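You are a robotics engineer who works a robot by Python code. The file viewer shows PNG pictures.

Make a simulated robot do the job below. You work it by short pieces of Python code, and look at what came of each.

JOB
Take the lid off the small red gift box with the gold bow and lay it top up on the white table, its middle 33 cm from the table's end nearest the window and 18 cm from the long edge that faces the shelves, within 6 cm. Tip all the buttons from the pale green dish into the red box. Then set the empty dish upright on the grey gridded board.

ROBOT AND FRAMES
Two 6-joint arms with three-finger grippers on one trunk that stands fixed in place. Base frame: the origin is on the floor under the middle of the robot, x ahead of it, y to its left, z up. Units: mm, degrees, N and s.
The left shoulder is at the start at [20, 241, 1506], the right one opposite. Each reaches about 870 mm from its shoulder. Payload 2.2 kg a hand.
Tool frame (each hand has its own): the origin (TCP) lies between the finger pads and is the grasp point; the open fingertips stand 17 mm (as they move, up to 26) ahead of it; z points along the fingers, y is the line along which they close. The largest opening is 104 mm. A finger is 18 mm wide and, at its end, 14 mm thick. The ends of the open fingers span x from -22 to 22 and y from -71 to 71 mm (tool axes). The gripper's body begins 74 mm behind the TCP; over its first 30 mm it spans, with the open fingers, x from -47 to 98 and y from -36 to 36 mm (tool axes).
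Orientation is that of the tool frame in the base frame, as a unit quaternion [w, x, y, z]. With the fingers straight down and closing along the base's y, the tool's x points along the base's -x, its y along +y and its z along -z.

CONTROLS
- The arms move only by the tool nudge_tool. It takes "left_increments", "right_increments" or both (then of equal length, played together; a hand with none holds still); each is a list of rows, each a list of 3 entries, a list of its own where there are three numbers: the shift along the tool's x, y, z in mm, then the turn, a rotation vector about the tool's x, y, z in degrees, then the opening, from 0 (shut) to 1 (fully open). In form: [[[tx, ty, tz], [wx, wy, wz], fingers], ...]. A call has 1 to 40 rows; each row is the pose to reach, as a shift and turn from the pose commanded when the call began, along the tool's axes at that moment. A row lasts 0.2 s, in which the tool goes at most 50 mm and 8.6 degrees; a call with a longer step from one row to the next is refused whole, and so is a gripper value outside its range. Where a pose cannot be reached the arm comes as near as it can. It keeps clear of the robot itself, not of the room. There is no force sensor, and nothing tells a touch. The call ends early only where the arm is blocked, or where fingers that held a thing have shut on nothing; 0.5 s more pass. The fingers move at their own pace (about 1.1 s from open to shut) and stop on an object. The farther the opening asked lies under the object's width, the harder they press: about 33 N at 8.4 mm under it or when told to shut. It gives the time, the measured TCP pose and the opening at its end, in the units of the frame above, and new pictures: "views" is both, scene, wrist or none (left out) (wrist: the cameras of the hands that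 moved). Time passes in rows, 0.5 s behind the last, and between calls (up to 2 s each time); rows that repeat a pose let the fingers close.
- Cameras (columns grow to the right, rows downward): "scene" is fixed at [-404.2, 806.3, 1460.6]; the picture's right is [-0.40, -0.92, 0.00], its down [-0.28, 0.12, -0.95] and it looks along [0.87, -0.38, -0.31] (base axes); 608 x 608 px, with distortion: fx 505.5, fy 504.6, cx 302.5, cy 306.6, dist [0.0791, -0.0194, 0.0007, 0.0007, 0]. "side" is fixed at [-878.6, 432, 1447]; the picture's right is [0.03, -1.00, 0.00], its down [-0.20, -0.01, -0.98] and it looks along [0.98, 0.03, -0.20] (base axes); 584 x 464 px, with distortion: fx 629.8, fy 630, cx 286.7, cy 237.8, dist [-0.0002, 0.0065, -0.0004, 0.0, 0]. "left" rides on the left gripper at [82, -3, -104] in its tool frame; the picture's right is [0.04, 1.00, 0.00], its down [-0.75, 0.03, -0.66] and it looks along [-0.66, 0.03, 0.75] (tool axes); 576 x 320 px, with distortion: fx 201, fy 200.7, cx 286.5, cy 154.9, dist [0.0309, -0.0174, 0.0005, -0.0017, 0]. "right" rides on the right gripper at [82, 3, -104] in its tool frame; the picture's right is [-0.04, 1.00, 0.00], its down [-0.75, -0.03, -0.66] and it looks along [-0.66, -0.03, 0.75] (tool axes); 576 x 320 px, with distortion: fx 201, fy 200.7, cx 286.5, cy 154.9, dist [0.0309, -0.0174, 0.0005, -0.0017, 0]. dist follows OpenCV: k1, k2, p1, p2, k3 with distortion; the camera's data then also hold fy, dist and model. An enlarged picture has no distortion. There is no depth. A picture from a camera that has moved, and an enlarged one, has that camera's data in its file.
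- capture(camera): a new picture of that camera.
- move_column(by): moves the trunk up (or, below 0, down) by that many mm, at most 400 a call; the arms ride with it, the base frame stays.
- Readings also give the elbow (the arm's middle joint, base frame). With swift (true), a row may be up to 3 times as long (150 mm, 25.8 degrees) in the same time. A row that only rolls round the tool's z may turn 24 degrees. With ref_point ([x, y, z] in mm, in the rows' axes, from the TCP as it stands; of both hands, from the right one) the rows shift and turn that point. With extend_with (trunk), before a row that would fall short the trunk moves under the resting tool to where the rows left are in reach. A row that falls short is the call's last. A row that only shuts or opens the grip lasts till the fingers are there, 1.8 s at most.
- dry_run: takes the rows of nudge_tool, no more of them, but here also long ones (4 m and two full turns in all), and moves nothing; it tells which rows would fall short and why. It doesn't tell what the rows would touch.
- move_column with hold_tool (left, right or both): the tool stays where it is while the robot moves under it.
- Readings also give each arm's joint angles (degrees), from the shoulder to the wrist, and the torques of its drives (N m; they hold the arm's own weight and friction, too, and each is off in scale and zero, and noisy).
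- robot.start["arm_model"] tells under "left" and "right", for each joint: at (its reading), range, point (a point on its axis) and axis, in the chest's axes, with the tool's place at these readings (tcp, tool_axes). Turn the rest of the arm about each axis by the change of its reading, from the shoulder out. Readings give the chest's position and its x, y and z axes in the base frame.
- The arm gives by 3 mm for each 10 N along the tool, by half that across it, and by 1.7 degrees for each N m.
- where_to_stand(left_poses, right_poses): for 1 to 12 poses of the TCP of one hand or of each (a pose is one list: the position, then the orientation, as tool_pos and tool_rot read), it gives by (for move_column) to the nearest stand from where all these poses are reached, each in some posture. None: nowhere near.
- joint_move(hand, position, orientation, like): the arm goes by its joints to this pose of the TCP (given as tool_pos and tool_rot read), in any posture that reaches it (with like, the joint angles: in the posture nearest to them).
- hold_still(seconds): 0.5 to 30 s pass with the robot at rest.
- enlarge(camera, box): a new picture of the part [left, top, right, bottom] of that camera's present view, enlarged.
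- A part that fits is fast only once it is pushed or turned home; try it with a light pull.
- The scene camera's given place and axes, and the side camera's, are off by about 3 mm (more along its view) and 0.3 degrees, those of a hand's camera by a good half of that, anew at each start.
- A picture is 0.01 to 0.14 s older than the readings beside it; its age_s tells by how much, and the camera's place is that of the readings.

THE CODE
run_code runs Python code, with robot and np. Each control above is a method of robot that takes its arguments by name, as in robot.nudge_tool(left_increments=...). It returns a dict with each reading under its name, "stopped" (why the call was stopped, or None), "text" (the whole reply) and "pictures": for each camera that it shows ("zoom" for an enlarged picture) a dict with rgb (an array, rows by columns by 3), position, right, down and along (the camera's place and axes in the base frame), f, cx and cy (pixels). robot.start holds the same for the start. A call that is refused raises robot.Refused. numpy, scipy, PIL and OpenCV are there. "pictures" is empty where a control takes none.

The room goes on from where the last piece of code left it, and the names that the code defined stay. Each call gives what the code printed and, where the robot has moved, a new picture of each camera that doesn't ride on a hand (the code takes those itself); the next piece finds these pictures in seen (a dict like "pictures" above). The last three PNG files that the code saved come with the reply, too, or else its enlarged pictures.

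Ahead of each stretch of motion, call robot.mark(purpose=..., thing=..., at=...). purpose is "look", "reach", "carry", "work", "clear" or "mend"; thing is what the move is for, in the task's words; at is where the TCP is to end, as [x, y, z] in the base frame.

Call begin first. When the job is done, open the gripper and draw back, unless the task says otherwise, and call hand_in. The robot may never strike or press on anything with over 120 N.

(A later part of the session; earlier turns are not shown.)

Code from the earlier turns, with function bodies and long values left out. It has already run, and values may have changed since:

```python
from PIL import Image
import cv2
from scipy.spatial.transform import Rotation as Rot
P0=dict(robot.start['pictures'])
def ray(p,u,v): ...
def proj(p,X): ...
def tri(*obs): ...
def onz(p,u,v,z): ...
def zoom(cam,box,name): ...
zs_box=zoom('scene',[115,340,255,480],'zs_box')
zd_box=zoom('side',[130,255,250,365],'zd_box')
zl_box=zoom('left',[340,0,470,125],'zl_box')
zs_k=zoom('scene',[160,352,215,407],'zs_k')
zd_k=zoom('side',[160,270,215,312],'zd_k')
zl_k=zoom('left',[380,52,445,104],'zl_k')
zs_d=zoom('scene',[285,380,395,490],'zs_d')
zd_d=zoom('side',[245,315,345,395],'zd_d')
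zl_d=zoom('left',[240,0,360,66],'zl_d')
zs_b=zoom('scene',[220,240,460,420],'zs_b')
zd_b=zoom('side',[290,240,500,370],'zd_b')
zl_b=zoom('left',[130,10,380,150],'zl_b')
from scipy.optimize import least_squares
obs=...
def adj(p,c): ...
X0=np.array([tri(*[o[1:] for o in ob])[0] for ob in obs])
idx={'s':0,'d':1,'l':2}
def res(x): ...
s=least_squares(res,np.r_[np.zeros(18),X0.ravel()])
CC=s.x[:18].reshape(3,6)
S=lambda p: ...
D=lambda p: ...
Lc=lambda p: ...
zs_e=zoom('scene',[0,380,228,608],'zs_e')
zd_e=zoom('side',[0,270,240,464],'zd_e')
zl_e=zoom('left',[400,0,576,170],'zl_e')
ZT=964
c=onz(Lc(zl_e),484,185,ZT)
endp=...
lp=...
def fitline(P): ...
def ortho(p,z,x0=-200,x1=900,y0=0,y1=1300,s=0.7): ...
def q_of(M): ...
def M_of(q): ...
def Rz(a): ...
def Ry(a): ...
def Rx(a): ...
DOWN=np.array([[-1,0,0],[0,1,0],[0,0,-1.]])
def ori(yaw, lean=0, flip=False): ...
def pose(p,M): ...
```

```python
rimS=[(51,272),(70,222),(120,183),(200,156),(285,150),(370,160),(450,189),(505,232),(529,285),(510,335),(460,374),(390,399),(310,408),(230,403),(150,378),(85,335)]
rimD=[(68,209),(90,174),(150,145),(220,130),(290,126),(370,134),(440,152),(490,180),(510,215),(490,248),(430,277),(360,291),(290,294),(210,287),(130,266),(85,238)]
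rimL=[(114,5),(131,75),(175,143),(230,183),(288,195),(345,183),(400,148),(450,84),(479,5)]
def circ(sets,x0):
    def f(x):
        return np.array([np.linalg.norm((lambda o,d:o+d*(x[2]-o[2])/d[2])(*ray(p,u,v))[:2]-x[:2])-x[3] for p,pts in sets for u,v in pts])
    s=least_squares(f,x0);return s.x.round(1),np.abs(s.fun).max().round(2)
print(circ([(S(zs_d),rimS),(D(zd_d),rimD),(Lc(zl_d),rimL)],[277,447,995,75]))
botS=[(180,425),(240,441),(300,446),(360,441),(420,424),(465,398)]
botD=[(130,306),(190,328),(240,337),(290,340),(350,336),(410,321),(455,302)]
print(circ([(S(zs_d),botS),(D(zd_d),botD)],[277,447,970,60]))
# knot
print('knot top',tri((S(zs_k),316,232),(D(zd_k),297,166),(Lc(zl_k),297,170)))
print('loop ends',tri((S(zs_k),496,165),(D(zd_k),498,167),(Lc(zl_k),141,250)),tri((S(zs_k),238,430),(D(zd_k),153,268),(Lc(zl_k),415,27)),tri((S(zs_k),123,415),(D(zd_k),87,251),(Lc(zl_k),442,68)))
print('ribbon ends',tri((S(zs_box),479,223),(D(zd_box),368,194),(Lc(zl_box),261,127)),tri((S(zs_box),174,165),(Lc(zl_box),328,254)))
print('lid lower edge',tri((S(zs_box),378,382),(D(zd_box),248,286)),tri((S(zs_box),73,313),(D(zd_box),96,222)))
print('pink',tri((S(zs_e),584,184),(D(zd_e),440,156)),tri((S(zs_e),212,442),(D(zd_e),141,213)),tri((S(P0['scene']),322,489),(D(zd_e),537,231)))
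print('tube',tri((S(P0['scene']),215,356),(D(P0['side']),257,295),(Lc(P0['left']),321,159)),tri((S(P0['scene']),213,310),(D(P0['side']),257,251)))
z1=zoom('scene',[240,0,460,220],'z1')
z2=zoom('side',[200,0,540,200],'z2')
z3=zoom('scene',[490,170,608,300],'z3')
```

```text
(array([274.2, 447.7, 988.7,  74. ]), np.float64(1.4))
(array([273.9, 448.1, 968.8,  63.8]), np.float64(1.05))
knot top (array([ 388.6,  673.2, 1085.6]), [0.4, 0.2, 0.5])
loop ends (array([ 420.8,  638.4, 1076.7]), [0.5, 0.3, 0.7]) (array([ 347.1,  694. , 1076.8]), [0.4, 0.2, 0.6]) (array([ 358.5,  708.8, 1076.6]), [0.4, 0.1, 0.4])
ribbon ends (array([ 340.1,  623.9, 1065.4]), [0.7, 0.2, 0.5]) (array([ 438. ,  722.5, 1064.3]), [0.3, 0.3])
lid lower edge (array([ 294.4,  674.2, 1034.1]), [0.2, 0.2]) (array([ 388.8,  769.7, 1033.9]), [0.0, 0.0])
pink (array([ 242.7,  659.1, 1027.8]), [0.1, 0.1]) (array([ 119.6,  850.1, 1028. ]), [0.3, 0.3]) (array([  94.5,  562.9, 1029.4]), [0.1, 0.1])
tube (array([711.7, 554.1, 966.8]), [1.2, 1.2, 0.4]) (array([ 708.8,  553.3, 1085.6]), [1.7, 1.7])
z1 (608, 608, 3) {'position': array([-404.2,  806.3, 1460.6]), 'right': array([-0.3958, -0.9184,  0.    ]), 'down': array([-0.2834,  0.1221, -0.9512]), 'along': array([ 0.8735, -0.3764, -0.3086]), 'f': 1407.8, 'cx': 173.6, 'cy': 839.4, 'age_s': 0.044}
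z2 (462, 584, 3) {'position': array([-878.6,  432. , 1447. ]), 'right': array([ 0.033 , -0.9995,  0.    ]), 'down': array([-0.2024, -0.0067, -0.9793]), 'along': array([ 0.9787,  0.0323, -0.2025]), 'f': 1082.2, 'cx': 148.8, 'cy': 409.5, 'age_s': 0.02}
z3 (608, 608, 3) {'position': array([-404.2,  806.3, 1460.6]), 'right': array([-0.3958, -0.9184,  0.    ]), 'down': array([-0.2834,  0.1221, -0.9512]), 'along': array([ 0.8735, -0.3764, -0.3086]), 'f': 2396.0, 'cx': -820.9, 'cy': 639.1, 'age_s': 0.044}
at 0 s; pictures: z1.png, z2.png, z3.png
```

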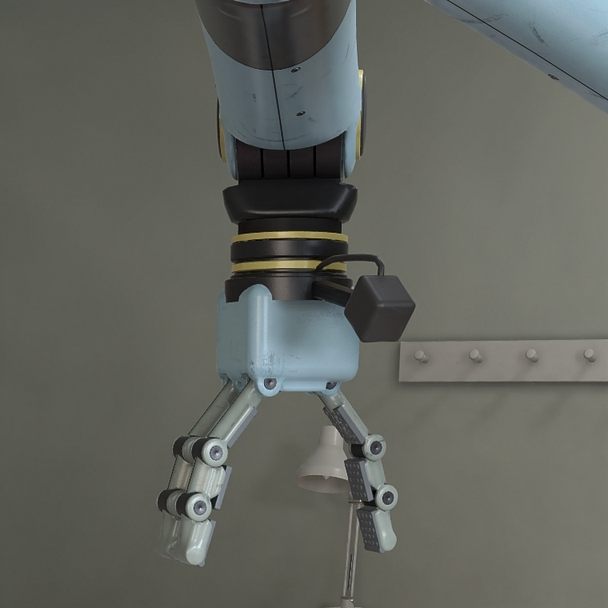

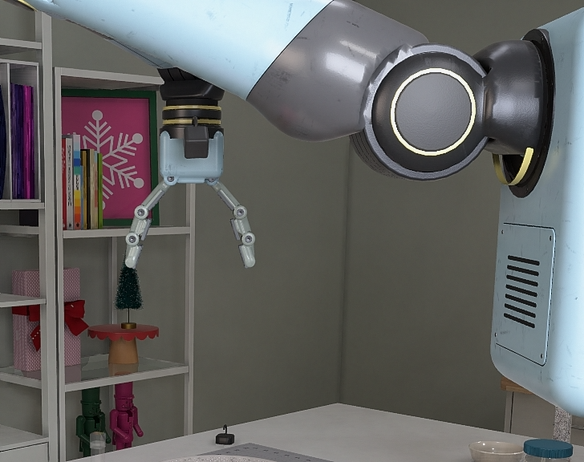

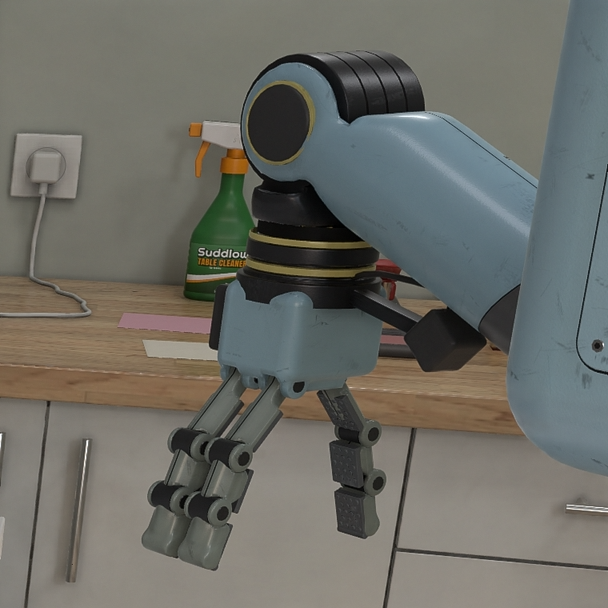

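```python
AM=robot.start['arm_model']['left']
JI=[0,1,3,4,5,6]
AT=np.array(AM['at'])[JI];RNG=np.array(AM['range'])[JI];PT=np.array(AM['point'])[JI];AX=np.array(AM['axis'])[JI];AX/=np.linalg.norm(AX,axis=1)[:,None]
TCP0=np.array(AM['tcp']);TA0=Rot.from_matrix(np.array(AM['tool_axes']).T).as_matrix()
def rod(a,t):
    K=np.array([[0,-a[2],a[1]],[a[2],0,-a[0]],[-a[1],a[0],0]]);return np.eye(3)+np.sin(t)*K+(1-np.cos(t))*K@K
def fk(q,cz):
    R=np.eye(3);t=np.array([0,0,cz],float);pts=[];axs=[]
    for i in range(6):
        pts.append(R@PT[i]+t);axs.append(R@AX[i])
        Ri=rod(AX[i],np.radians(q[i]-AT[i]));t=R@(PT[i]-Ri@PT[i])+t;R=R@Ri
    return R@TCP0+t,R@TA0,np.array(pts),np.array(axs)
def ik(p,M,q0,cz,it=60):
    q=np.array(q0,float)
    for _ in range(it):
        P,R,pts,axs=fk(q,cz)
        e=np.r_[p-P,200*Rot.from_matrix(M@R.T).as_rotvec()]
        if np.linalg.norm(e)<0.05:break
        J=np.vstack([np.cross(axs,P-pts).T,200*axs.T])
        dq=np.degrees(np.linalg.solve(J.T@J+20*np.eye(6),J.T@e));dq*=min(1,15/np.abs(dq).max())
        q=np.clip(q+dq,RNG[:,0],RNG[:,1])
    return q,np.linalg.norm(e)
def margin(q): return np.minimum(q-RNG[:,0],RNG[:,1]-q).min()
for e in (2,5,10,15,20,25,30,40,50,144):
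    q=AT.copy();q[2]=e;_,_,pts,_=fk(q,0);print(e,np.linalg.norm(pts[4]-pts[1]).round(1))
from scipy.spatial.transform import Slerp
def seg(p0,M0,p1,M1,n):
    sl=Slerp([0,1],Rot.from_matrix([M0,M1]));return [(np.array(p0)+(np.array(p1,float)-p0)*t,sl(t).as_matrix()) for t in np.linspace(0,1,n+1)[1:]]
def follow(path,q,cz):
    out=[]
    for p,M in path:
        q,e=ik(p,M,q,cz);out.append((q,e))
    return out
np.set_printoptions(suppress=True,precision=1,linewidth=150)
KN=np.array([388.7,673.3]);ZL=1064.5
TG=np.array([550,838.])
for cz in (1256,1206):
  for lean in (30,35,40):
    for short in (15,25,35):
        Mg=ori(135,lean,True);Mp=ori(60,lean,True)
        kt=np.array([-3,0,20.])
        pg=np.r_[KN,ZL+16]-Mg@kt
        pp=np.r_[TG-short*np.array([.664,.748]),ZT+30.5+16]-Mp@kt
        P,M,_,_=fk(AT,cz)
        o1=follow(seg(P,M,pg,Mg,10),AT,cz)
        o2=follow(seg(pg,Mg,pg+[0,0,50],Mg,2)+seg(pg+[0,0,50],Mg,pp+[0,0,100],Mp,10)+seg(pp+[0,0,100],Mp,pp,Mp,4),o1[-1][0],cz)
        print(cz,lean,short,o1[-1][0],round(max(e for q,e in o1),1),o2[-1][0],round(max(e for q,e in o2),1),fk(o2[-1][0],cz)[2][2],robot.where_to_stand(left_poses=[pose(pg,Mg),pose(pp,Mp)])['text'])
```

```text
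2 661.0
5 662.0
10 662.8
15 662.3
20 660.6
25 657.5
30 653.3
40 641.1
50 624.0
144 263.0
1256 30 15 [-41.1 131.9  71.5 114.5 -79.4 -51.7] 0.0 [ -66.   130.7    2.   164.   -78.9 -172. ] 210.2 [ 236.3  501.1 1319.7] by: None
1256 30 25 [-41.1 131.9  71.5 114.5 -79.4 -51.7] 0.0 [ -66.   132.6   22.7  162.3  -45.6 -160.4] 87.9 [ 243.9  493.8 1323. ] by: None
1256 30 35 [-41.1 131.9  71.5 114.5 -79.4 -51.7] 0.0 [ -66.   131.3   31.8  153.7  -42.1 -155.4] 70.8 [ 238.7  498.9 1320.7] by: None
1256 35 15 [-44.3 134.5  70.8 113.6 -80.8 -50.2] 0.0 [ -66.   131.7   30.2  152.7  -37.2 -153.7] 96.9 [ 240.3  497.4 1321.4] by: None
1256 35 25 [-44.3 134.5  70.8 113.6 -80.8 -50.2] 0.0 [ -66.   131.1   36.   146.4  -35.  -149.2] 56.8 [ 238.1  499.5 1320.5] by: None
1256 35 35 [-44.3 134.5  70.8 113.6 -80.8 -50.2] 0.0 [ -66.   130.2   41.9  139.1  -33.2 -143.9] 15.1 [ 234.4  502.9 1318.8] by: -300.0
1256 40 15 [-47.4 136.9  69.9 112.6 -82.3 -48.8] 0.0 [ -66.   131.1   39.2  137.6  -28.8 -141. ] 51.9 [ 237.8  499.8 1320.3] by: -400.0
1256 40 25 [-47.4 136.9  69.9 112.6 -82.3 -48.8] 0.0 [ -66.   130.1   44.7  129.1  -27.6 -134.5] 12.8 [ 234.   503.3 1318.6] by: -300.0
1256 40 35 [-47.4 136.9  69.9 112.6 -82.3 -48.8] 0.0 [ -63.4  128.9   50.1  120.   -27.  -127.6] 0.0 [ 225.8  508.1 1325.9] by: -300.0
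1206 30 15 [-36.2 132.9  69.9 114.6 -84.9 -54.6] 0.0 [ -66.   131.7    2.   164.   -70.3 -169.7] 174.2 [ 240.4  497.3 1271.5] by: None
1206 30 25 [-36.2 132.9  69.9 114.6 -84.9 -54.6] 0.0 [ -66.   132.     2.   164.   -81.3 -172. ] 162.8 [ 241.5  496.2 1272. ] by: None
1206 30 35 [-36.2 132.9  69.9 114.6 -84.9 -54.6] 0.0 [ -66.   131.6   30.6  150.6  -47.3 -155.6] 16.0 [ 239.8  497.8 1271.2] by: None
1206 35 15 [-39.1 135.2  69.6 113.4 -86.1 -53.2] 0.0 [ -66.   132.1   28.3  150.5  -42.7 -154.5] 46.8 [ 241.9  495.7 1272.2] by: None
1206 35 25 [-39.1 135.2  69.6 113.4 -86.1 -53.2] 0.0 [ -64.9  131.    36.4  142.3  -39.9 -149.2] 0.0 [ 236.4  499.9 1274.3] by: None
1206 35 35 [-39.1 135.2  69.6 113.4 -86.1 -53.2] 0.0 [ -59.9  129.7   43.2  134.2  -38.2 -143.7] 0.0 [ 224.5  504.9 1290.1] by: -300.0
1206 40 15 [-42.  137.4  69.1 112.1 -87.5 -51.9] 0.0 [ -63.7  130.7   40.4  133.4  -33.5 -141.4] 0.0 [ 233.4  501.4 1278.1] by: -400.0
1206 40 25 [-42.  137.4  69.1 112.1 -87.5 -51.9] 0.0 [ -59.2  129.4   46.5  124.8  -32.6 -135.2] 0.0 [ 222.1  506.3 1291.6] by: -300.0
1206 40 35 [-42.  137.4  69.1 112.1 -87.5 -51.9] 0.0 [ -55.3  128.1   51.7  116.9  -32.5 -129.3] 0.0 [ 210.8  511.2 1301.9] by: -300.0
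at 0 s; pictures: scene, side
```

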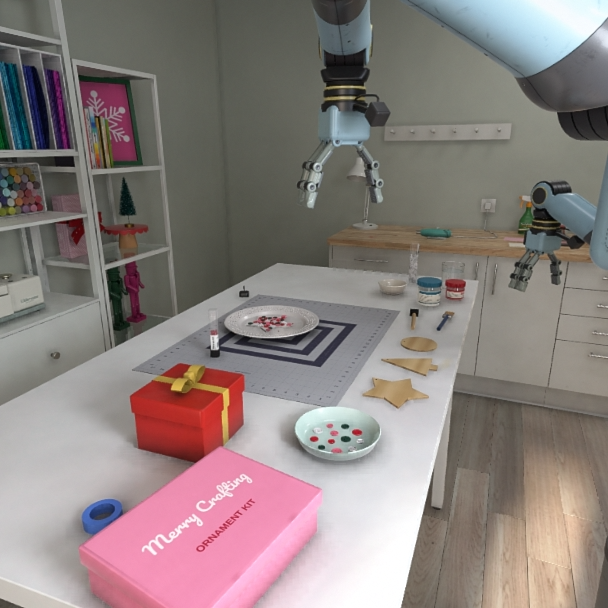

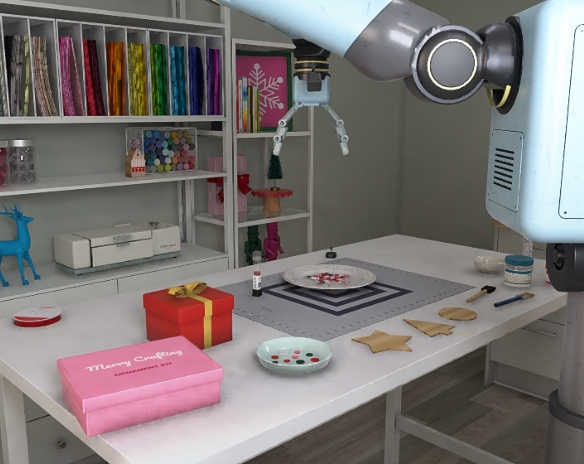

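```python
import time
DC=np.array([274.1,447.8]);ZR=988.7;RR=74.
BC=np.array([388.8,673.4]);ZB=1062.
def obb(c,yaw,h): return (np.array(c,float),Rz(yaw),np.array(h,float))
OBS={'table':obb([740,358,934],-45,[803,385,30]),
 'box':obb([*BC,1013],45,[65,65,49]),
 'pink':obb([107,706.5,996],33,[89,114,33]),
 'tube':obb([713,554,1025],45,[11,11,62]),
 'plate':obb([810,335,978],45,[125,125,14]),
 'lid':obb([535,821,990],-30,[68,68,26]),
 'tape':obb([235,828,974],0,[28,28,12])}
def sd(P,o):
    c,R,h=o;d=np.abs((P-c)@R)-h
    return np.linalg.norm(np.maximum(d,0),axis=1)+np.minimum(d.max(1),0)
def spheres(q,cz):
    P,R,pts,axs=fk(q,cz);C=[];r=[]
    for t in np.linspace(0,1,7): C.append(pts[1]+(pts[2]-pts[1])*t);r.append(62)
    for t in np.linspace(0,1,6): C.append(pts[3]+(pts[4]-pts[3])*t);r.append(55-10*t)
    for z in (-180,-150,-120,-95): C.append(P+R@[0,0,z]);r.append(46)
    C.append(P+R@[82,0,-112]);r.append(28)
    return np.array(C),np.array(r)
def clear(q,cz,skip=()):
    C,r=spheres(q,cz);v={k:(sd(C,o)-r).min() for k,o in OBS.items() if k not in skip}
    v['chest']=(sd(C[7:],obb([0,0,cz-90],0,[120,185,190]))-r[7:]).min()
    v['cam']=(np.linalg.norm(C[7:13]-C[-1],axis=1)-r[7:13]+5).min()
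    k=min(v,key=v.get);return round(float(v[k])),k
def grip_local(flip,lean=27):
    # dish frame: origin rim centre, grip on +x side
    z=np.array([-np.sin(np.radians(lean)),0,-np.cos(np.radians(lean))]);y=np.array([np.cos(np.radians(lean)),0,-np.sin(np.radians(lean))])
    if flip:y=-y
    return np.array([72.5,0,0])-z*5,np.stack([np.cross(y,z),y,z],1)
def pourpose(theta,psi,tilt,lip):
    Rt=Rz(theta)@Ry(tilt);return lip-Rt@[RR,0,0],Rt@Rz(psi)
def T(dp,g): return dp[0]+dp[1]@g[0],dp[1]@g[1]
cz=1196
seeds=[[-30,125,100,110,-80,0],[-30,125,100,110,-80,-120],[-30,125,100,110,-80,120]]
t0=time.time()
for flip in (False,True):
    g=grip_local(flip)
    for name,c in (('pick',np.r_[DC,ZR]),('place',np.array([535,402,ZR+3]))):
        for phi in range(-180,180,15):
            p,M=T((c,Rz(phi)),g)
            for s0 in seeds:
                q,e=ik(p,M,s0,cz)
                if e<0.5: print(flip,name,phi,q,round(margin(q)),clear(q,cz));break
print(time.time()-t0)
```

```text
False pick -15 [-36.9 146.  105.  136.2 -68.2 -91.6] 1 (68, 'table')
False pick 0 [-37.1 139.9  99.5 138.4 -72.7 -83.6] 7 (33, 'box')
False pick 15 [-35.8 133.   95.5 139.2 -76.3 -74.1] 14 (13, 'box')
False pick 30 [-32.2 124.7  93.3 137.6 -79.4 -62.5] 22 (17, 'box')
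False pick 45 [-24.2 113.3  93.  131.9 -83.8 -47.5] 31 (15, 'box')
False place -180 [-24.3 129.2 120.6  83.2 -29.2 144. ] 18 (71, 'table')
False place 135 [-29.6 123.3  96.6 146.9 -38.4  32.9] 17 (66, 'box')
False place 150 [-23.  118.4 106.9 121.1 -33.9  69.9] 29 (71, 'table')
False place 165 [-21.4 119.7 115.1  98.9 -32.  107.3] 27 (71, 'table')
True pick -15 [-36.9 146.  105.  136.2 -68.3  88.4] 1 (68, 'table')
True pick 0 [-37.1 139.9  99.5 138.4 -72.7  96.4] 7 (68, 'table')
True pick 15 [-35.8 133.   95.5 139.1 -76.3 105.9] 14 (58, 'box')
True pick 30 [-32.2 124.7  93.3 137.6 -79.5 117.5] 22 (31, 'box')
True pick 45 [-24.2 113.3  93.  131.8 -83.8 132.6] 31 (15, 'box')
True place -180 [-24.3 129.2 120.7  83.2 -29.2 -36. ] 18 (71, 'table')
True place -165 [-28.6 143.5 123.   75.3 -26.7  -2.9] 3 (71, 'table')
True place 135 [ -29.6  123.3   96.6  146.9  -38.4 -147.1] 17 (66, 'box')
True place 150 [ -23.   118.4  106.9  121.1  -33.9 -110.1] 29 (66, 'box')
True place 165 [-21.4 119.7 115.1  98.9 -32.  -72.7] 27 (61, 'box')
2.2929320335388184
at 0 s; pictures: none, as the robot has not moved
```

```python
Z0=fk(np.zeros(6),0);print(Z0[0],'\n',Z0[1],'\n',Z0[2],'\n',np.array2string(Z0[3],precision=3))
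SH=Z0[2][1];U=Z0[2][2]-SH;F=Z0[2][4]-Z0[2][2];A0=Z0[3];LW=np.linalg.norm(Z0[0]-Z0[2][4])
_e=np.linspace(11,170,800);_d=np.array([np.linalg.norm(U+rod(A0[2],np.radians(e))@F) for e in _e])
def wrap(a): return (a+180)%360-180
def aik(p,M,cz,sb,wb):
    W=p-M[:,2]*LW-SH-[0,0,cz];d=np.linalg.norm(W)
    if d>_d[0]:return None
    e=np.interp(-d,-_d,_e);Re=rod(A0[2],np.radians(e));V=U+Re@F
    a=-V[2];s=W[1]/a
    if a<=0 or abs(s)>1:return None
    j2=np.arcsin(s)
    if sb:j2=np.pi-j2
    R2=rod(A0[1],j2);V2=R2@V
    j1=np.arctan2(W[2],W[0])-np.arctan2(V2[2],V2[0])
    R=rod(A0[0],j1)@R2@Re
    Q=R.T@M@Z0[1].T
    a5,a6,a7=Rot.from_matrix(Q).as_euler('ZYZ',degrees=True)
    if wb: a5,a6,a7=a5+180,-a6,a7+180
    return np.array([wrap(np.degrees(j1)),np.degrees(j2),e,wrap(a5*np.sign(A0[3][2])),a6*np.sign(A0[4][1]),wrap(a7*np.sign(A0[5][2]))])
P,M,_,_=fk(AT,1506)
for sb in(0,1):
    for wb in (0,1):print(sb,wb,aik(P,M,1506,sb,wb))
import warnings;warnings.filterwarnings('ignore')
for cz in (1150,1200,1300,1400,1500):
  for sb in (0,1):
    for wb in (0,1):
      for flip in (False,True):
        g=grip_local(flip);o={}
        for name,c in (('pick',np.r_[DC,ZR]),('place',np.array([535,402,ZR+3]))):
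            o[name]=[]
            for phi in range(-180,180,15):
                q=aik(*T((c,Rz(phi)),g),cz,sb,wb)
                if q is not None and margin(q)>6 and clear(q,cz)[0]>15:o[name].append(phi)
        if o['pick'] and o['place']:print(cz,sb,wb,flip,o)
```

```text
[  19.8  241.2 -871.9] 
 [[-1. -0.  0.]
 [-0.  1.  0.]
 [-0.  0. -1.]] 
 [[  19.5  170.     0.3]
 [  19.5  241.     0.3]
 [  50.   241.1 -342.9]
 [  19.7  241.  -444.3]
 [  19.8  241.1 -659.7]
 [  19.8  241.1 -714.7]] 
 [[ 0. -1. -0.]
 [ 1.  0.  0.]
 [-0. -1. -0.]
 [-0. -0.  1.]
 [-0. -1. -0.]
 [-0. -0.  1.]]
0 0 [  29.5   66.4  123.6   88.8 -127.    39.5]
0 1 [  29.5   66.4  123.6  -91.2  127.  -140.5]
1 0 [  1.6 113.6 123.6 110.8 -78.6  31.2]
1 1 [   1.6  113.6  123.6  -69.2   78.6 -148.8]
1150 1 0 False {'pick': [0, 30], 'place': [-180, 135, 150, 165]}
1150 1 0 True {'pick': [0, 15, 30], 'place': [-180, 135, 150, 165]}
1150 1 1 False {'pick': [0, 30], 'place': [-180, 135, 150, 165]}
1150 1 1 True {'pick': [0, 15, 30], 'place': [-180, 105, 120, 135, 150, 165]}
1200 1 0 False {'pick': [0, 30], 'place': [-180, 135, 150, 165]}
1200 1 0 True {'pick': [0, 15, 30], 'place': [-180, 135, 150, 165]}
1200 1 1 False {'pick': [0, 30], 'place': [-180, 105, 135, 150, 165]}
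1200 1 1 True {'pick': [0, 15, 30], 'place': [-180, 105, 120, 135, 150, 165]}
1300 0 0 False {'pick': [60], 'place': [-180, 105, 120, 135, 150, 165]}
1300 0 0 True {'pick': [60], 'place': [-180, 120, 135, 150, 165]}
1300 0 1 False {'pick': [60], 'place': [-180, 120, 135, 150, 165]}
1300 0 1 True {'pick': [60], 'place': [-180, 105, 120, 135, 150, 165]}
1300 1 0 False {'pick': [30, 60], 'place': [150, 165]}
1300 1 0 True {'pick': [15, 30, 60], 'place': [-180, 150, 165]}
1300 1 1 False {'pick': [30, 60], 'place': [-180, 150, 165]}
1300 1 1 True {'pick': [15, 30, 60], 'place': [120, 135, 150, 165]}
1400 0 0 False {'pick': [60, 75], 'place': [-180, -165, -150, -135, -120, -105, -60, 90, 105, 120, 135, 150, 165]}
1400 0 0 True {'pick': [60, 75], 'place': [-180, -165, -150, -135, -120, -105, -90, -75, -60, 90, 120, 135, 150, 165]}
1400 0 1 False {'pick': [60, 75], 'place': [-180, -105, -90, -75, -60, 90, 120, 135, 150, 165]}
1400 0 1 True {'pick': [60, 75], 'place': [-180, -105, -60, 90, 105, 120, 135, 150, 165]}
1500 0 0 False {'pick': [-165, -150, -135, -120, 60, 75, 90, 105, 120], 'place': [-180, -165, -150, -135, -120, -105, -75, 105, 120, 135, 150, 165]}
1500 0 0 True {'pick': [-165, -150, -135, -120, -105, -90, -75, 60, 75], 'place': [-180, -165, -150, -135, -120, -105, -90, -75, 105, 135, 150, 165]}
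1500 0 1 False {'pick': [60, 75, 90], 'place': [-180, -105, -90, -75, 105, 135, 150, 165]}
1500 0 1 True {'pick': [60, 75, 105, 120], 'place': [-180, -105, -75, 105, 120, 135, 150, 165]}
at 0 s; pictures: none, as the robot has not moved
```

```python
def lip_at(theta,t):
    u=np.array([np.cos(np.radians(theta)),np.sin(np.radians(theta))])
    back=np.interp(t,[0,30,60,90,115],[10,5,5,12,20]);h=np.interp(t,[0,30,60,90,115],[45,15,-5,-8,-8])
    return np.r_[BC-back*u,ZB+h]
for cz,sb in ((1196,1),(1270,1),(1480,0),(1400,0)):
  for flip in (False,True):
    g=grip_local(flip)
    for psi in (90,120,150,180,-150,-120,-90):
        ok=[]
        for th in range(-180,180,15):
            m=99;cl=999;qp=None
            for t in (20,35,50,65,80,95,110):
                q=aik(*T(pourpose(th,psi,t,lip_at(th,t)),g),cz,sb,0)
                if q is None or (qp is not None and np.abs(q-qp).max()>50):m=-1;break
                qp=q;m=min(m,margin(q))
                if m<4:break
                cl=min(cl,clear(q,cz)[0])
            if m>=4 and cl>10:ok.append((th,round(m),cl))
        print(cz,sb,flip,psi,ok)
```

```text
1196 1 False 90 []
1196 1 False 120 []
1196 1 False 150 []
1196 1 False 180 []
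1196 1 False -150 []
1196 1 False -120 []
1196 1 False -90 []
1196 1 True 90 []
1196 1 True 120 []
1196 1 True 150 []
1196 1 True 180 []
1196 1 True -150 []
1196 1 True -120 []
1196 1 True -90 []
1270 1 False 90 []
1270 1 False 120 []
1270 1 False 150 []
1270 1 False 180 []
1270 1 False -150 []
1270 1 False -120 []
1270 1 False -90 []
1270 1 True 90 []
1270 1 True 120 []
1270 1 True 150 []
1270 1 True 180 []
1270 1 True -150 []
1270 1 True -120 []
1270 1 True -90 []
1480 0 False 90 [(-150, 11, 21), (-135, 19, 20), (-120, 21, 33)]
1480 0 False 120 [(-165, 19, 73), (-150, 25, 64)]
1480 0 False 150 []
1480 0 False 180 []
1480 0 False -150 []
1480 0 False -120 []
1480 0 False -90 []
1480 0 True 90 [(-180, 10, 19), (-165, 26, 19), (-150, 24, 19), (-135, 24, 19), (-120, 21, 19)]
1480 0 True 120 [(-165, 15, 58), (-150, 25, 64)]
1480 0 True 150 []
1480 0 True 180 []
1480 0 True -150 []
1480 0 True -120 []
1480 0 True -90 []
1400 0 False 90 [(-150, 8, 21), (-135, 14, 20), (-120, 16, 33)]
1400 0 False 120 [(-150, 15, 64)]
1400 0 False 150 []
1400 0 False 180 []
1400 0 False -150 []
1400 0 False -120 []
1400 0 False -90 []
1400 0 True 90 [(-165, 16, 19), (-150, 13, 19), (-135, 14, 19), (-120, 16, 19)]
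1400 0 True 120 [(-150, 15, 53)]
1400 0 True 150 []
1400 0 True 180 []
1400 0 True -150 []
1400 0 True -120 []
1400 0 True -90 []
at 0 s; pictures: none, as the robot has not moved
```

```python
g=grip_local(False)
for cz in (1506,1460):
    print('cz',cz)
    for phi in range(-180,-45,15):
        q=aik(*T((np.r_[DC,ZR],Rz(phi)),g),cz,0,0);q2=aik(*T((np.r_[DC+[20,20],ZR+90],Rz(phi)),g),cz,0,0)
        print(' pick',phi,q,clear(q,cz),q2,clear(q2,cz))
    for th,psi in ((-135,90),(-180,90),(135,90),(-180,120)):
        for t in (0,30,60,90,110):
            q=aik(*T(pourpose(th,psi,t,lip_at(th,t)),g),cz,0,0);print(' pour',th,psi,t,q,clear(q,cz) if q is not None else None)
print('lid')
kt=np.array([-5,0,19.])
for cz in (1200,1250):
  for lean in (35,40):
    for hd in (135,-45):
        Mg=ori(hd,lean,True);q=aik(np.r_[KN,ZL+16]-Mg@kt,Mg,cz,0,0);print(cz,lean,'grasp',hd,q,clear(q,cz))
    for hd in (30,48,65):
        Mp=ori(hd,lean,True);q=aik(np.r_[TG-20*np.array([.664,.748]),ZT+46.5]-Mp@kt,Mp,cz,0,0);print(cz,lean,'place',hd,q,clear(q,cz,('lid',)) if q is not None else None)
```

```text
cz 1506
Traceback (most recent call last):
  File "code14", line 7, in <module>
    print(' pick',phi,q,clear(q,cz),q2,clear(q2,cz))
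                                       ~~~~~^^^^^^^
  File "code11", line 24, in clear
    C,r=spheres(q,cz);v={k:(sd(C,o)-r).min() for k,o in OBS.items() if k not in skip}
        ~~~~~~~^^^^^^
  File "code11", line 17, in spheres
    P,R,pts,axs=fk(q,cz);C=[];r=[]
                ~~^^^^^^
  File "code10", line 12, in fk
    Ri=rod(AX[i],np.radians(q[i]-AT[i]));t=R@(PT[i]-Ri@PT[i])+t;R=R@Ri
                            ~^^^
TypeError: 'NoneType' object is not subscriptable
at 0 s; pictures: none, as the robot has not moved
```

```python
_cl=clear
def clear(q,cz,skip=()): return None if q is None else _cl(q,cz,skip)
for cz in (1506,1460):
    print('cz',cz)
    for phi in range(-180,-45,15):
        q=aik(*T((np.r_[DC,ZR],Rz(phi)),g),cz,0,0);q2=aik(*T((np.r_[DC+[20,20],ZR+90],Rz(phi)),g),cz,0,0)
        print(' pick',phi,q,clear(q,cz),q2,clear(q2,cz))
    for th,psi in ((-135,90),(-180,90),(135,90),(-180,120)):
        for t in (0,30,60,90,110):
            q=aik(*T(pourpose(th,psi,t,lip_at(th,t)),g),cz,0,0);print(' pour',th,psi,t,q,clear(q,cz) if q is not None else None)
print('lid')
kt=np.array([-5,0,19.])
for cz in (1200,1250):
  for lean in (35,40):
    for hd in (135,-45):
        Mg=ori(hd,lean,True);q=aik(np.r_[KN,ZL+16]-Mg@kt,Mg,cz,0,0);print(cz,lean,'grasp',hd,q,clear(q,cz))
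    for hd in (30,48,65):
        Mp=ori(hd,lean,True);q=aik(np.r_[TG-20*np.array([.664,.748]),ZT+46.5]-Mp@kt,Mp,cz,0,0);print(cz,lean,'place',hd,q,clear(q,cz,('lid',)) if q is not None else None)
```

```text
cz 1506
 pick -180 [-61.6  68.7 117.8   2.7 -28.3 156.3] (68, 'table') None None
 pick -165 [-54.2  54.1 122.1   5.5 -43.3 152.6] (68, 'table') None None
 pick -150 [-46.7  39.9 124.5   2.3 -57.7 153.2] (68, 'table') None None
 pick -135 [-39.2  27.2 124.7  -3.8 -70.3 156.1] (68, 'table') [-40.4  53.3 137.   10.9 -80.4 174.9] (90, 'cam')
 pick -120 [-31.5  17.3 122.8 -10.8 -80.8 161.3] (68, 'table') [-28.   33.7 134.7   2.9 -96.4 169.3] (90, 'cam')
 pick -105 [-23.6  11.  118.9 -16.4 -89.9 169.2] (68, 'table') [ -18.3   22.3  130.2   -5.9 -106.9  171.1] (90, 'cam')
 pick -90 [-15.8   8.4 113.4 -19.1 -98.1 179.6] (68, 'table') [  -9.8   16.9  123.8  -11.4 -114.5  178.1] (89, 'chest')
 pick -75 [  -8.3    8.5  106.8  -18.2 -105.3 -168.1] (68, 'table') [  -2.3   15.5  116.3  -12.3 -120.6 -171. ] (90, 'cam')
 pick -60 [  -1.4   10.5   99.4  -13.8 -111.  -154.5] (68, 'table') [   4.4   16.7  108.2   -8.9 -125.2 -157.5] (90, 'cam')
 pour -135 90 0 None None
 pour -135 90 30 [  30.    34.2   61.8   -8.8  -85.1 -143.5] (90, 'cam')
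 pour -135 90 60 [  11.1   31.7   80.8  -30.3  -74.3 -116.6] (70, 'box')
 pour -135 90 90 [  4.3  24.3  77.  -68.7 -66.9 -81.8] (39, 'box')
 pour -135 90 110 [  7.9  19.8  60.7 -96.  -72.5 -52.5] (20, 'box')
 pour -180 90 0 [ 24.4  34.9  74.5   5.3 -96.2 166.8] (90, 'cam')
 pour -180 90 30 [  -1.9   50.7   96.5   18.8  -68.1 -161.9] (88, 'box')
 pour -180 90 60 [ -26.2   60.   102.9  -16.1  -39.4 -106.1] (66, 'box')
 pour -180 90 90 [-29.2  47.6  93.6 -81.8 -39.3 -44.6] (52, 'box')
 pour -180 90 110 [ -21.9   36.8   78.5 -114.8  -52.5  -12.8] (42, 'box')
 pour 135 90 0 [-12.   61.4 105.6  35.5 -72.4 153.3] (90, 'cam')
 pour 135 90 30 None None
 pour 135 90 60 None None
 pour 135 90 90 [ -31.9   59.6   63.9 -161.4  -60.3   40.2] (40, 'box')
 pour 135 90 110 [ -12.1   47.    39.1 -169.9  -83.8   53.2] (-17, 'pink')
 pour -180 120 0 [  48.3   27.8   38.6   -8.7  -94.2 -172.5] (90, 'cam')
 pour -180 120 30 [  17.6   43.5   82.8   20.4  -85.  -150.3] (90, 'cam')
 pour -180 120 60 [-21.9  72.  103.5  17.6 -44.4 -95.8] (90, 'cam')
 pour -180 120 90 [-48.9  79.9 105.3 -50.3 -49.3 -14.8] (89, 'cam')
 pour -180 120 110 [-38.8  55.9  95.4 -88.  -49.    3.9] (76, 'box')
cz 1460
 pick -180 None None None None
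 pick -165 None None None None
 pick -150 [-51.6  53.6 132.7   4.1 -61.9 166.6] (68, 'table') None None
 pick -135 [-40.9  35.  132.9   0.1 -77.2 161.7] (68, 'table') [ -49.2   86.3  143.6   19.2  -75.6 -154. ] (90, 'cam')
 pick -120 [-31.7  21.6 130.8  -7.5 -89.  162.7] (68, 'table') [ -26.4   42.9  141.1   11.1 -103.3  176.5] (90, 'cam')
 pick -105 [-23.1  13.5 126.7 -14.4 -98.2 168.2] (65, 'chest') [ -15.3   27.   136.2   -0.9 -115.8  173. ] (90, 'cam')
 pick -90 [ -15.    10.   121.   -18.1 -106.2  177.5] (61, 'chest') [  -6.6   19.7  129.5   -8.9 -123.3  177.3] (90, 'cam')
 pick -75 [  -7.3    9.9  114.2  -17.6 -113.3 -170.4] (68, 'table') [   0.9   17.7  121.7  -10.9 -128.8 -172.7] (90, 'cam')
 pick -60 [  -0.5   12.   106.7  -13.1 -119.  -156.4] (68, 'table') [   7.3   18.7  113.4   -7.7 -133.  -159.2] (90, 'cam')
 pour -135 90 0 None None
 pour -135 90 30 [  30.9   36.5   67.8   -6.9  -91.6 -145.8] (90, 'cam')
 pour -135 90 60 [  11.4   35.1   87.5  -26.1  -80.1 -120.4] (70, 'box')
 pour -135 90 90 [  2.9  27.6  86.  -62.7 -70.2 -89.4] (39, 'box')
 pour -135 90 110 [  4.4  22.5  73.  -90.1 -72.2 -62. ] (20, 'box')
 pour -180 90 0 [  26.2   37.3   79.3    7.2 -102.6  166. ] (90, 'cam')
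 pour -180 90 30 [  -1.8   57.3  101.3   24.3  -72.2 -159. ] (88, 'box')
 pour -180 90 60 [-35.8  78.3 109.3 -14.5 -45.9 -87.7] (66, 'box')
 pour -180 90 90 [-35.8  58.5 102.1 -68.8 -47.  -48.6] (52, 'box')
 pour -180 90 110 [ -27.6   43.7   89.2 -102.3  -53.3  -21.5] (42, 'box')
 pour 135 90 0 [-14.9  73.4 110.1  43.8 -71.  160.6] (90, 'cam')
 pour 135 90 30 None None
 pour 135 90 60 None None
 pour 135 90 90 [ -47.7   73.    73.9 -138.5  -61.6   29.5] (40, 'box')
 pour 135 90 110 [ -25.4   54.7   56.1 -156.4  -76.2   48.3] (-17, 'pink')
 pour -180 120 0 [  48.1   29.2   46.9   -7.9 -102.1 -174.6] (90, 'cam')
 pour -180 120 30 [  19.8   46.6   86.8   23.3  -90.8 -149.9] (90, 'cam')
 pour -180 120 60 None None
 pour -180 120 90 None None
 pour -180 120 110 [-50.7  72.9 103.8 -72.5 -62.7   3.1] (76, 'box')
lid
1200 35 grasp 135 [  56.2   45.    69.4  -16.9 -135.9  -97.3] (56, 'box')
1200 35 grasp -45 None None
1200 35 place 30 [ 71.1  53.5  24.4  26.7 -69.2 160.6] (51, 'box')
1200 35 place 48 [  66.    51.1   33.    16.1  -71.6 -174.8] (41, 'box')
1200 35 place 65 [  72.2   46.6   26.3   -0.5  -71.2 -156.4] (48, 'box')
1200 40 grasp 135 [  55.8   42.8   68.9  -24.6 -134.8 -100.6] (52, 'box')
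1200 40 grasp -45 None None
1200 40 place 30 [ 57.1  56.8  38.7  37.4 -68.  166.5] (31, 'box')
1200 40 place 48 [  55.4   53.5   44.5   21.8  -70.2 -169.5] (24, 'box')
1200 40 place 65 [  61.4   48.1   39.8    3.6  -72.8 -152.2] (25, 'box')
1250 35 grasp 135 [  48.8   45.8   70.8   -9.1 -133.3  -89.8] (67, 'cam')
1250 35 grasp -45 None None
1250 35 place 30 [ 66.3  53.   21.7  30.4 -63.4 159.6] (51, 'box')
1250 35 place 48 [  60.7   50.6   31.4   19.   -66.1 -173.8] (50, 'box')
1250 35 place 65 [  67.7   46.2   24.     1.6  -65.8 -154.6] (53, 'box')
1250 40 grasp 135 [  48.9   43.4   70.   -17.3 -132.6  -93.3] (63, 'box')
1250 40 grasp -45 None None
1250 40 place 30 [ 51.8  55.9  36.7  40.6 -62.  166. ] (40, 'box')
1250 40 place 48 [  50.1   52.8   42.9   23.8  -64.5 -168.1] (38, 'box')
1250 40 place 65 [  56.6   47.5   37.9    5.2  -67.5 -149.8] (41, 'box')
at 0 s; pictures: none, as the robot has not moved
```

```python
from scipy.interpolate import PchipInterpolator
last=robot.start
def cur(): return np.array(last['left_tool_pos'],float),M_of(last['left_tool_rot'])
def curq(): return np.array(last['left_joint angles'])[JI]
def curz(): return last['chest position'][2]
def ease(n):
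    t=np.linspace(0,1,n+1)[1:];return t*t*(3-2*t)
def lin(p0,M0,p1,M1,n):
    sl=Slerp([0,1],Rot.from_matrix([M0,M1]));return [(np.array(p0)+(np.array(p1,float)-p0)*t,sl(min(t,1)).as_matrix()) for t in ease(n)]
def rows(path,f,base=None):
    p0,M0=base or cur();f=np.broadcast_to(f,len(path))
    return [[[float(a) for a in M0.T@(p-p0)],[float(a) for a in np.degrees(Rot.from_matrix(M0.T@M).as_rotvec())],float(fi)] for (p,M),fi in zip(path,f)]
def show(r):
    for k in ('stopped','time','left_tool_pos','left_tool_rot','left_gripper_width','left_joint angles','left_joint torques','chest position','right_tool_pos'):print(k,r.get(k))
def go(path,f,base=None,**kw):
    global last
    last=robot.nudge_tool(left_increments=rows(path,f,base),**kw);show(last);return last
def sim(path,q,cz,skip=(),every=2):
    o=follow(path,q,cz)
    for i,(q,e) in enumerate(o):
        if i%every==0 or i==len(o)-1:print(i,path[i][0],q,round(e,1),round(margin(q)),clear(q,cz,skip))
    return o[-1][0]
LEAN=38;Mg=ori(135,LEAN,True);pg=np.r_[KN,ZL+16]-Mg@kt;print(pg)
DZ=320
pre=pg+[0,0,40]
path1=lin(*cur(),pre+[0,0,DZ],Mg,13)
q=sim(path1,curq(),1506,('lid',))
print(robot.dry_run(left_increments=rows(path1,np.linspace(0.95,0.42,13)))['text'])
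Mp=ori(58,LEAN,True);pp=np.r_[TG-18*np.array([.664,.748]),ZT+46.5]-Mp@kt
q=sim(seg(pre,Mg,pg,Mg,2)+seg(pg,Mg,pg+[0,0,50],Mg,2)+seg(pg+[0,0,50],Mg,pp+[0,0,120],Mp,10)+seg(pp+[0,0,120],Mp,pp,Mp,4),q,1506-DZ,('lid',))
print(robot.where_to_stand(left_poses=[pose(pg,Mg),pose(pp,Mp)])['text'])
```

```text
[ 394.2  667.8 1098.6]
0 [ 329.8  421.5 1380.9] [  0.6 115.  122.7 111.7 -78.1  29.4] 0.0 21 (78, 'cam')
2 [ 337.6  451.2 1390.3] [ -3.7 120.  115.8 115.7 -79.3  17.3] 0.0 27 (75, 'cam')
4 [ 350.3  500.  1405.7] [-11.  126.6 104.5 119.5 -83.   -1.2] 0.0 20 (67, 'cam')
6 [ 365.2  557.  1423.6] [-19.5 132.1  91.5 119.9 -87.8 -20.9] 0.0 15 (64, 'cam')
8 [ 379.4  611.3 1440.7] [-27.6 135.6  79.1 117.3 -91.3 -38.9] 0.0 11 (69, 'cam')
10 [ 390.   651.9 1453.5] [-33.6 137.4  69.8 114.1 -92.7 -52.1] 0.0 10 (76, 'cam')
12 [ 394.2  667.8 1458.6] [-36.  138.   66.1 112.7 -92.8 -57.3] 0.0 9 (78, 'cam')
every row is in reach
0 [ 394.2  667.8 1118.6] [-37.3 137.3  67.4 112.5 -90.9 -55.5] 0.0 10 (78, 'cam')
2 [ 394.2  667.8 1123.6] [-37.  137.4  67.1 112.5 -91.4 -56. ] 0.0 10 (78, 'cam')
4 [ 408.2  682.8 1148.6] [-36.  138.3  64.3 110.7 -89.5 -65. ] 0.0 9 (83, 'cam')
6 [ 436.1  712.9 1148.6] [-36.6 137.4  62.2 107.3 -80.3 -78.7] 0.0 10 (90, 'cam')
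8 [ 464.1  742.9 1148.6] [-37.5 135.8  58.8 106.3 -70.3 -93.9] 0.0 11 (90, 'cam')
10 [ 492.   772.9 1148.6] [ -40.1  134.1   52.3  110.7  -60.2 -112.7] 0.0 13 (90, 'cam')
12 [ 520.   802.9 1148.6] [ -47.4  133.2   39.3  126.6  -52.6 -139.7] 0.0 14 (90, 'cam')
14 [ 533.9  818.  1118.6] [ -55.8  132.3   31.1  140.2  -48.5 -155.2] 0.0 10 (90, 'cam')
16 [ 533.9  818.  1058.6] [ -59.1  130.8   36.6  138.4  -41.  -150.9] 0.0 7 (63, 'box')
17 [ 533.9  818.  1028.6] [ -62.3  130.5   37.5  139.3  -37.7 -149.8] 0.0 4 (45, 'box')
by: None
at 0 s; pictures: scene, side
```

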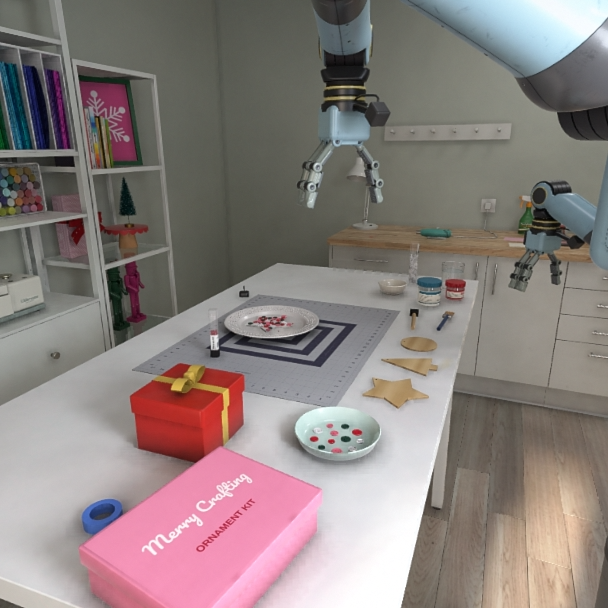

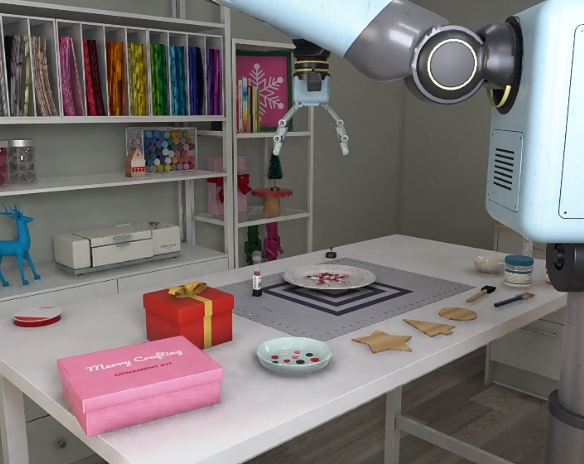

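```python
for DZ in (330,):
  for lean,short in ((36,20),(38,18),(40,10),(40,18),(42,5),(42,15)):
    Mg=ori(135,lean,True);pg=np.r_[KN,ZL+16+DZ]-Mg@kt
    Mp=ori(56,lean,True);pp=np.r_[TG-short*np.array([.664,.748]),ZT+46.5+DZ]-Mp@kt
    path=seg(*cur(),pg+[0,0,40],Mg,8)+[(pg,Mg),(pg+[0,0,50],Mg)]+seg(pg+[0,0,50],Mg,pp+[-20,-20,110],Mp,12)+seg(pp+[-20,-20,110],Mp,pp+[0,0,40],Mp,3)+[(pp-[0,0,3],Mp)]
    o=follow(path,curq(),1506)
    print(DZ,lean,short,o[-1],robot.dry_run(left_increments=rows(path,0.4))['text'])
```

```text
330 36 20 (array([ -62.8,  130.5,   34.4,  145. ,  -40.9, -156.7]), np.float64(0.0014536850760241977)) every row is in reach
330 38 18 (array([ -60.7,  130. ,   38. ,  139.9,  -37.6, -152.9]), np.float64(0.000921564648127903)) every row is in reach
330 40 10 (array([ -62.3,  130.3,   36.8,  140.2,  -35.7, -152.5]), np.float64(0.001084779118143607)) every row is in reach
330 40 18 (array([ -58.2,  129.2,   42.4,  133. ,  -34.4, -147.6]), np.float64(0.0006468250511942629)) every row is in reach
330 42 5 (array([ -62.3,  130.2,   37.7,  137.7,  -33.1, -150.2]), np.float64(0.0010344643554978782)) every row is in reach
330 42 15 (array([ -57.4,  128.8,   44.3,  128.4,  -31.9, -143.6]), np.float64(0.00060860632793187)) every row is in reach
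at 0 s; pictures: scene, side
```

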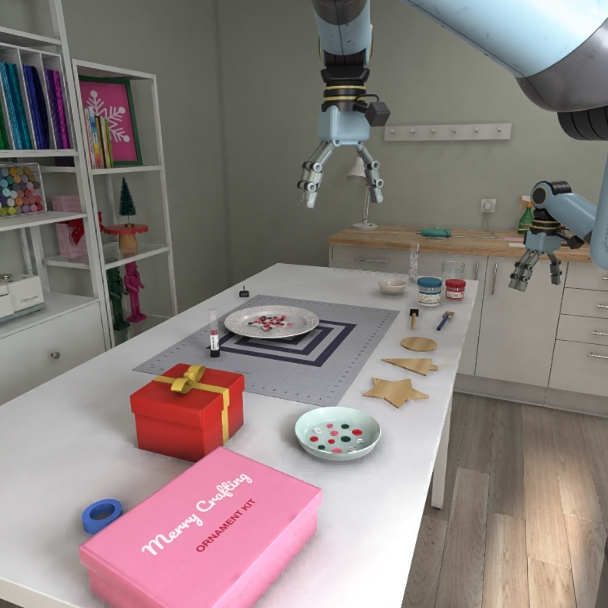

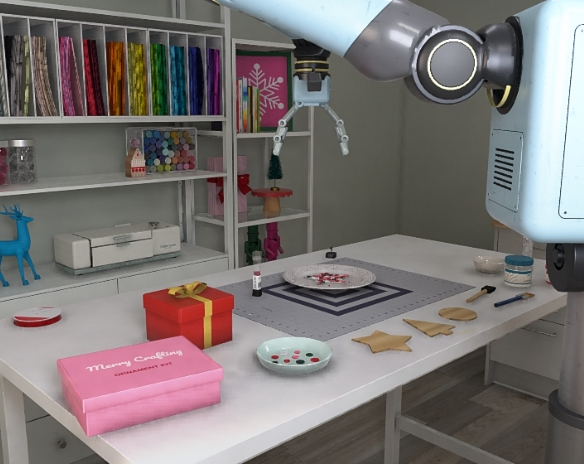

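```python
OBS['table']=obb([723,341,934],-45,[803,409,30])
DZ=325;LEAN=38;Mg=ori(135,LEAN,True);pg=np.r_[KN,ZL+16]-Mg@kt
pre=pg+[0,0,40]
robot.mark(purpose='reach',thing='lid of the red gift box',at=[float(a) for a in pg])
go(lin(*cur(),pre+[0,0,DZ],Mg,13),np.linspace(0.95,0.40,13))
if not last['stopped'] and np.linalg.norm(cur()[0]-pre-[0,0,DZ])<6:
    last=robot.move_column(by=-DZ);show(last)
w1=robot.capture(camera='left')['pictures']['left'];Image.fromarray(w1['rgb']).resize((1152,640),Image.LANCZOS).save('w.png')
a1=zoom('scene',[140,310,250,420],'a1')
b1=zoom('side',[140,225,250,312],'b1')
```

```text
stopped None
time 3.2
left_tool_pos [395.9, 668.8, 1463.6]
left_tool_rot [-0.3, 0.362, 0.874, 0.122]
left_gripper_width 42.1
left_joint angles [-35.8, 138.2, 0.0, 65.2, 113.0, -93.4, -58.3]
left_joint torques [17.42, 12.56, 0.09, -6.58, -0.87, -0.65, 0.14]
chest position [0.0, -0.2, 1506.1]
right_tool_pos [516.5, -242.0, 1116.3]
stopped None
time 7.8
left_tool_pos [394.0, 669.6, 1137.7]
left_tool_rot [-0.3, 0.362, 0.874, 0.123]
left_gripper_width 42.1
left_joint angles [-27.0, 135.3, 0.0, 70.5, 109.3, -94.5, -55.9]
left_joint torques [15.68, 14.46, 0.07, -6.71, -0.71, -0.75, 0.08]
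chest position [19.0, 0.7, 1181.1]
right_tool_pos [507.7, -240.6, 762.4]
a1 (608, 608, 3) {'position': array([-404.2,  806.3, 1460.6]), 'right': array([-0.4, -0.9,  0. ]), 'down': array([-0.3,  0.1, -1. ]), 'along': array([ 0.9, -0.4, -0.3]), 'f': 2801.4, 'cx': 895.8, 'cy': -18.6, 'age_s': 0.043}
b1 (462, 584, 3) {'position': array([-878.6,  432. , 1447. ]), 'right': array([ 0., -1.,  0.]), 'down': array([-0.2, -0. , -1. ]), 'along': array([ 1. ,  0. , -0.2]), 'f': 3343.3, 'cx': 778.6, 'cy': 68.1, 'age_s': 0.019}
at 8 s; pictures: scene, side, w.png, a1.png, b1.png
```

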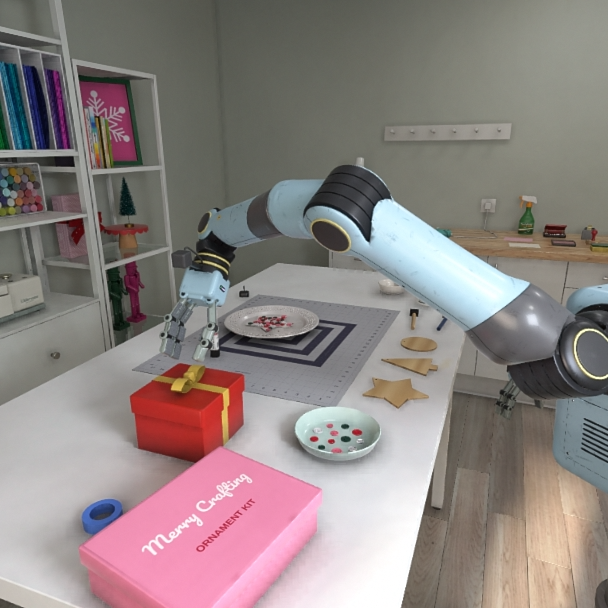

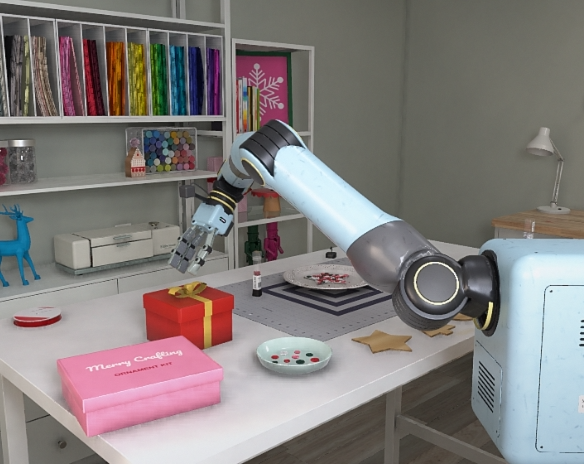

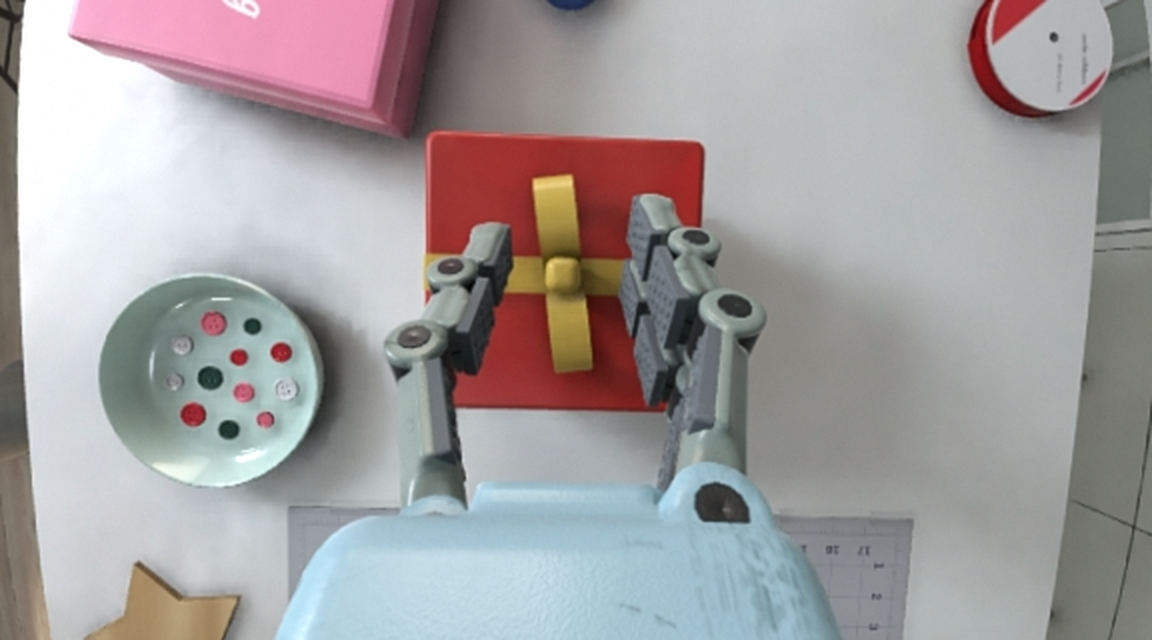

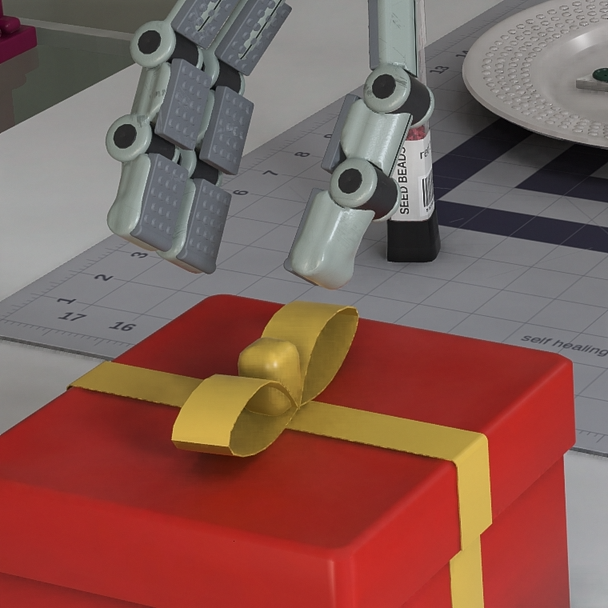

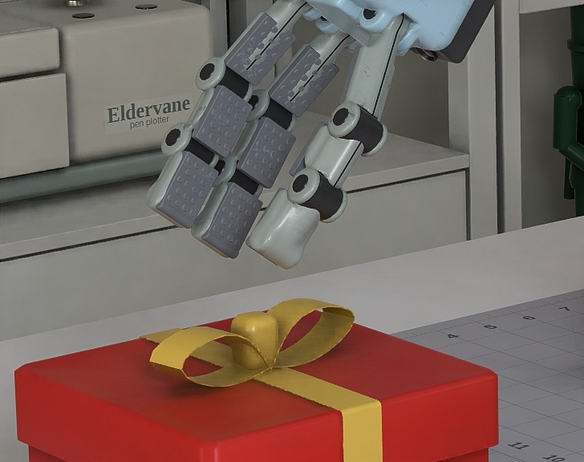

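```python
def zoom(cam,box,name):
    p=robot.enlarge(camera=cam,box=box)['pictures']['zoom'];Image.fromarray(p['rgb']).save(name+'.png');return p
p,M=cur();print(last['chest axes'])
for n,a,b in (('low finger pad low corner',(212,273),(236,258)),('low finger other',(186,262),(203,238)),('upper finger low corner',(168,252),(190,228)),('upper finger other',(136,236),(157,208)),('thumb low',(338,289),(287,268)),('pad top',(160,157),(186,153)),('knot top',(268,347),(255,317)),('bow root',(299,406),(272,367))):
    X,e=tri((S(a1),*a),(D(b1),*b));print(n,X,e,M.T@(X-p))
c1=zoom('left',[210,85,360,170],'c1')
print(onz(w1,281.3,136.3,1085.6))
print([onz(w1,u/2-.25,v/2-.25,1063.5) for u,v in ((427,130),(704,141))])
```

```text
[[0.9976, 0.0, -0.0699], [0.0, 1.0, -0.0002], [0.0699, 0.0002, 0.9976]]
low finger pad low corner [ 412.6  684.9 1103.4] [0.2, 0.2] [-22.9  24.   25.6]
low finger other [ 396.4  694.6 1115.6] [0.3, 0.3] [-0.9 19.4 27.2]
upper finger low corner [ 396.5  699.7 1119.6] [0.3, 0.3] [ 4.3 23.1 26.2]
upper finger other [ 385.8  710.  1130.6] [0.0, 0.0] [22.8 22.8 26.6]
thumb low [ 364.4  655.6 1112.6] [0.0, 0.0] [ -6.7 -30.8  26.7]
pad top [ 395.2  699.8 1150.6] [0.1, 0.1] [24.1 22.2  2.3]
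knot top [ 389.7  673.4 1085.7] [0.1, 0.1] [-27.4  -0.2  44.6]
bow root [ 384.3  666.2 1066.8] [0.0, 0.0] [-40.   -9.1  58.7]
[ 386.9  672.4 1085.6]
[array([ 289.4,  672.3, 1063.5]), array([ 386.8,  769.9, 1063.5])]
at 8 s; pictures: c1.png
```

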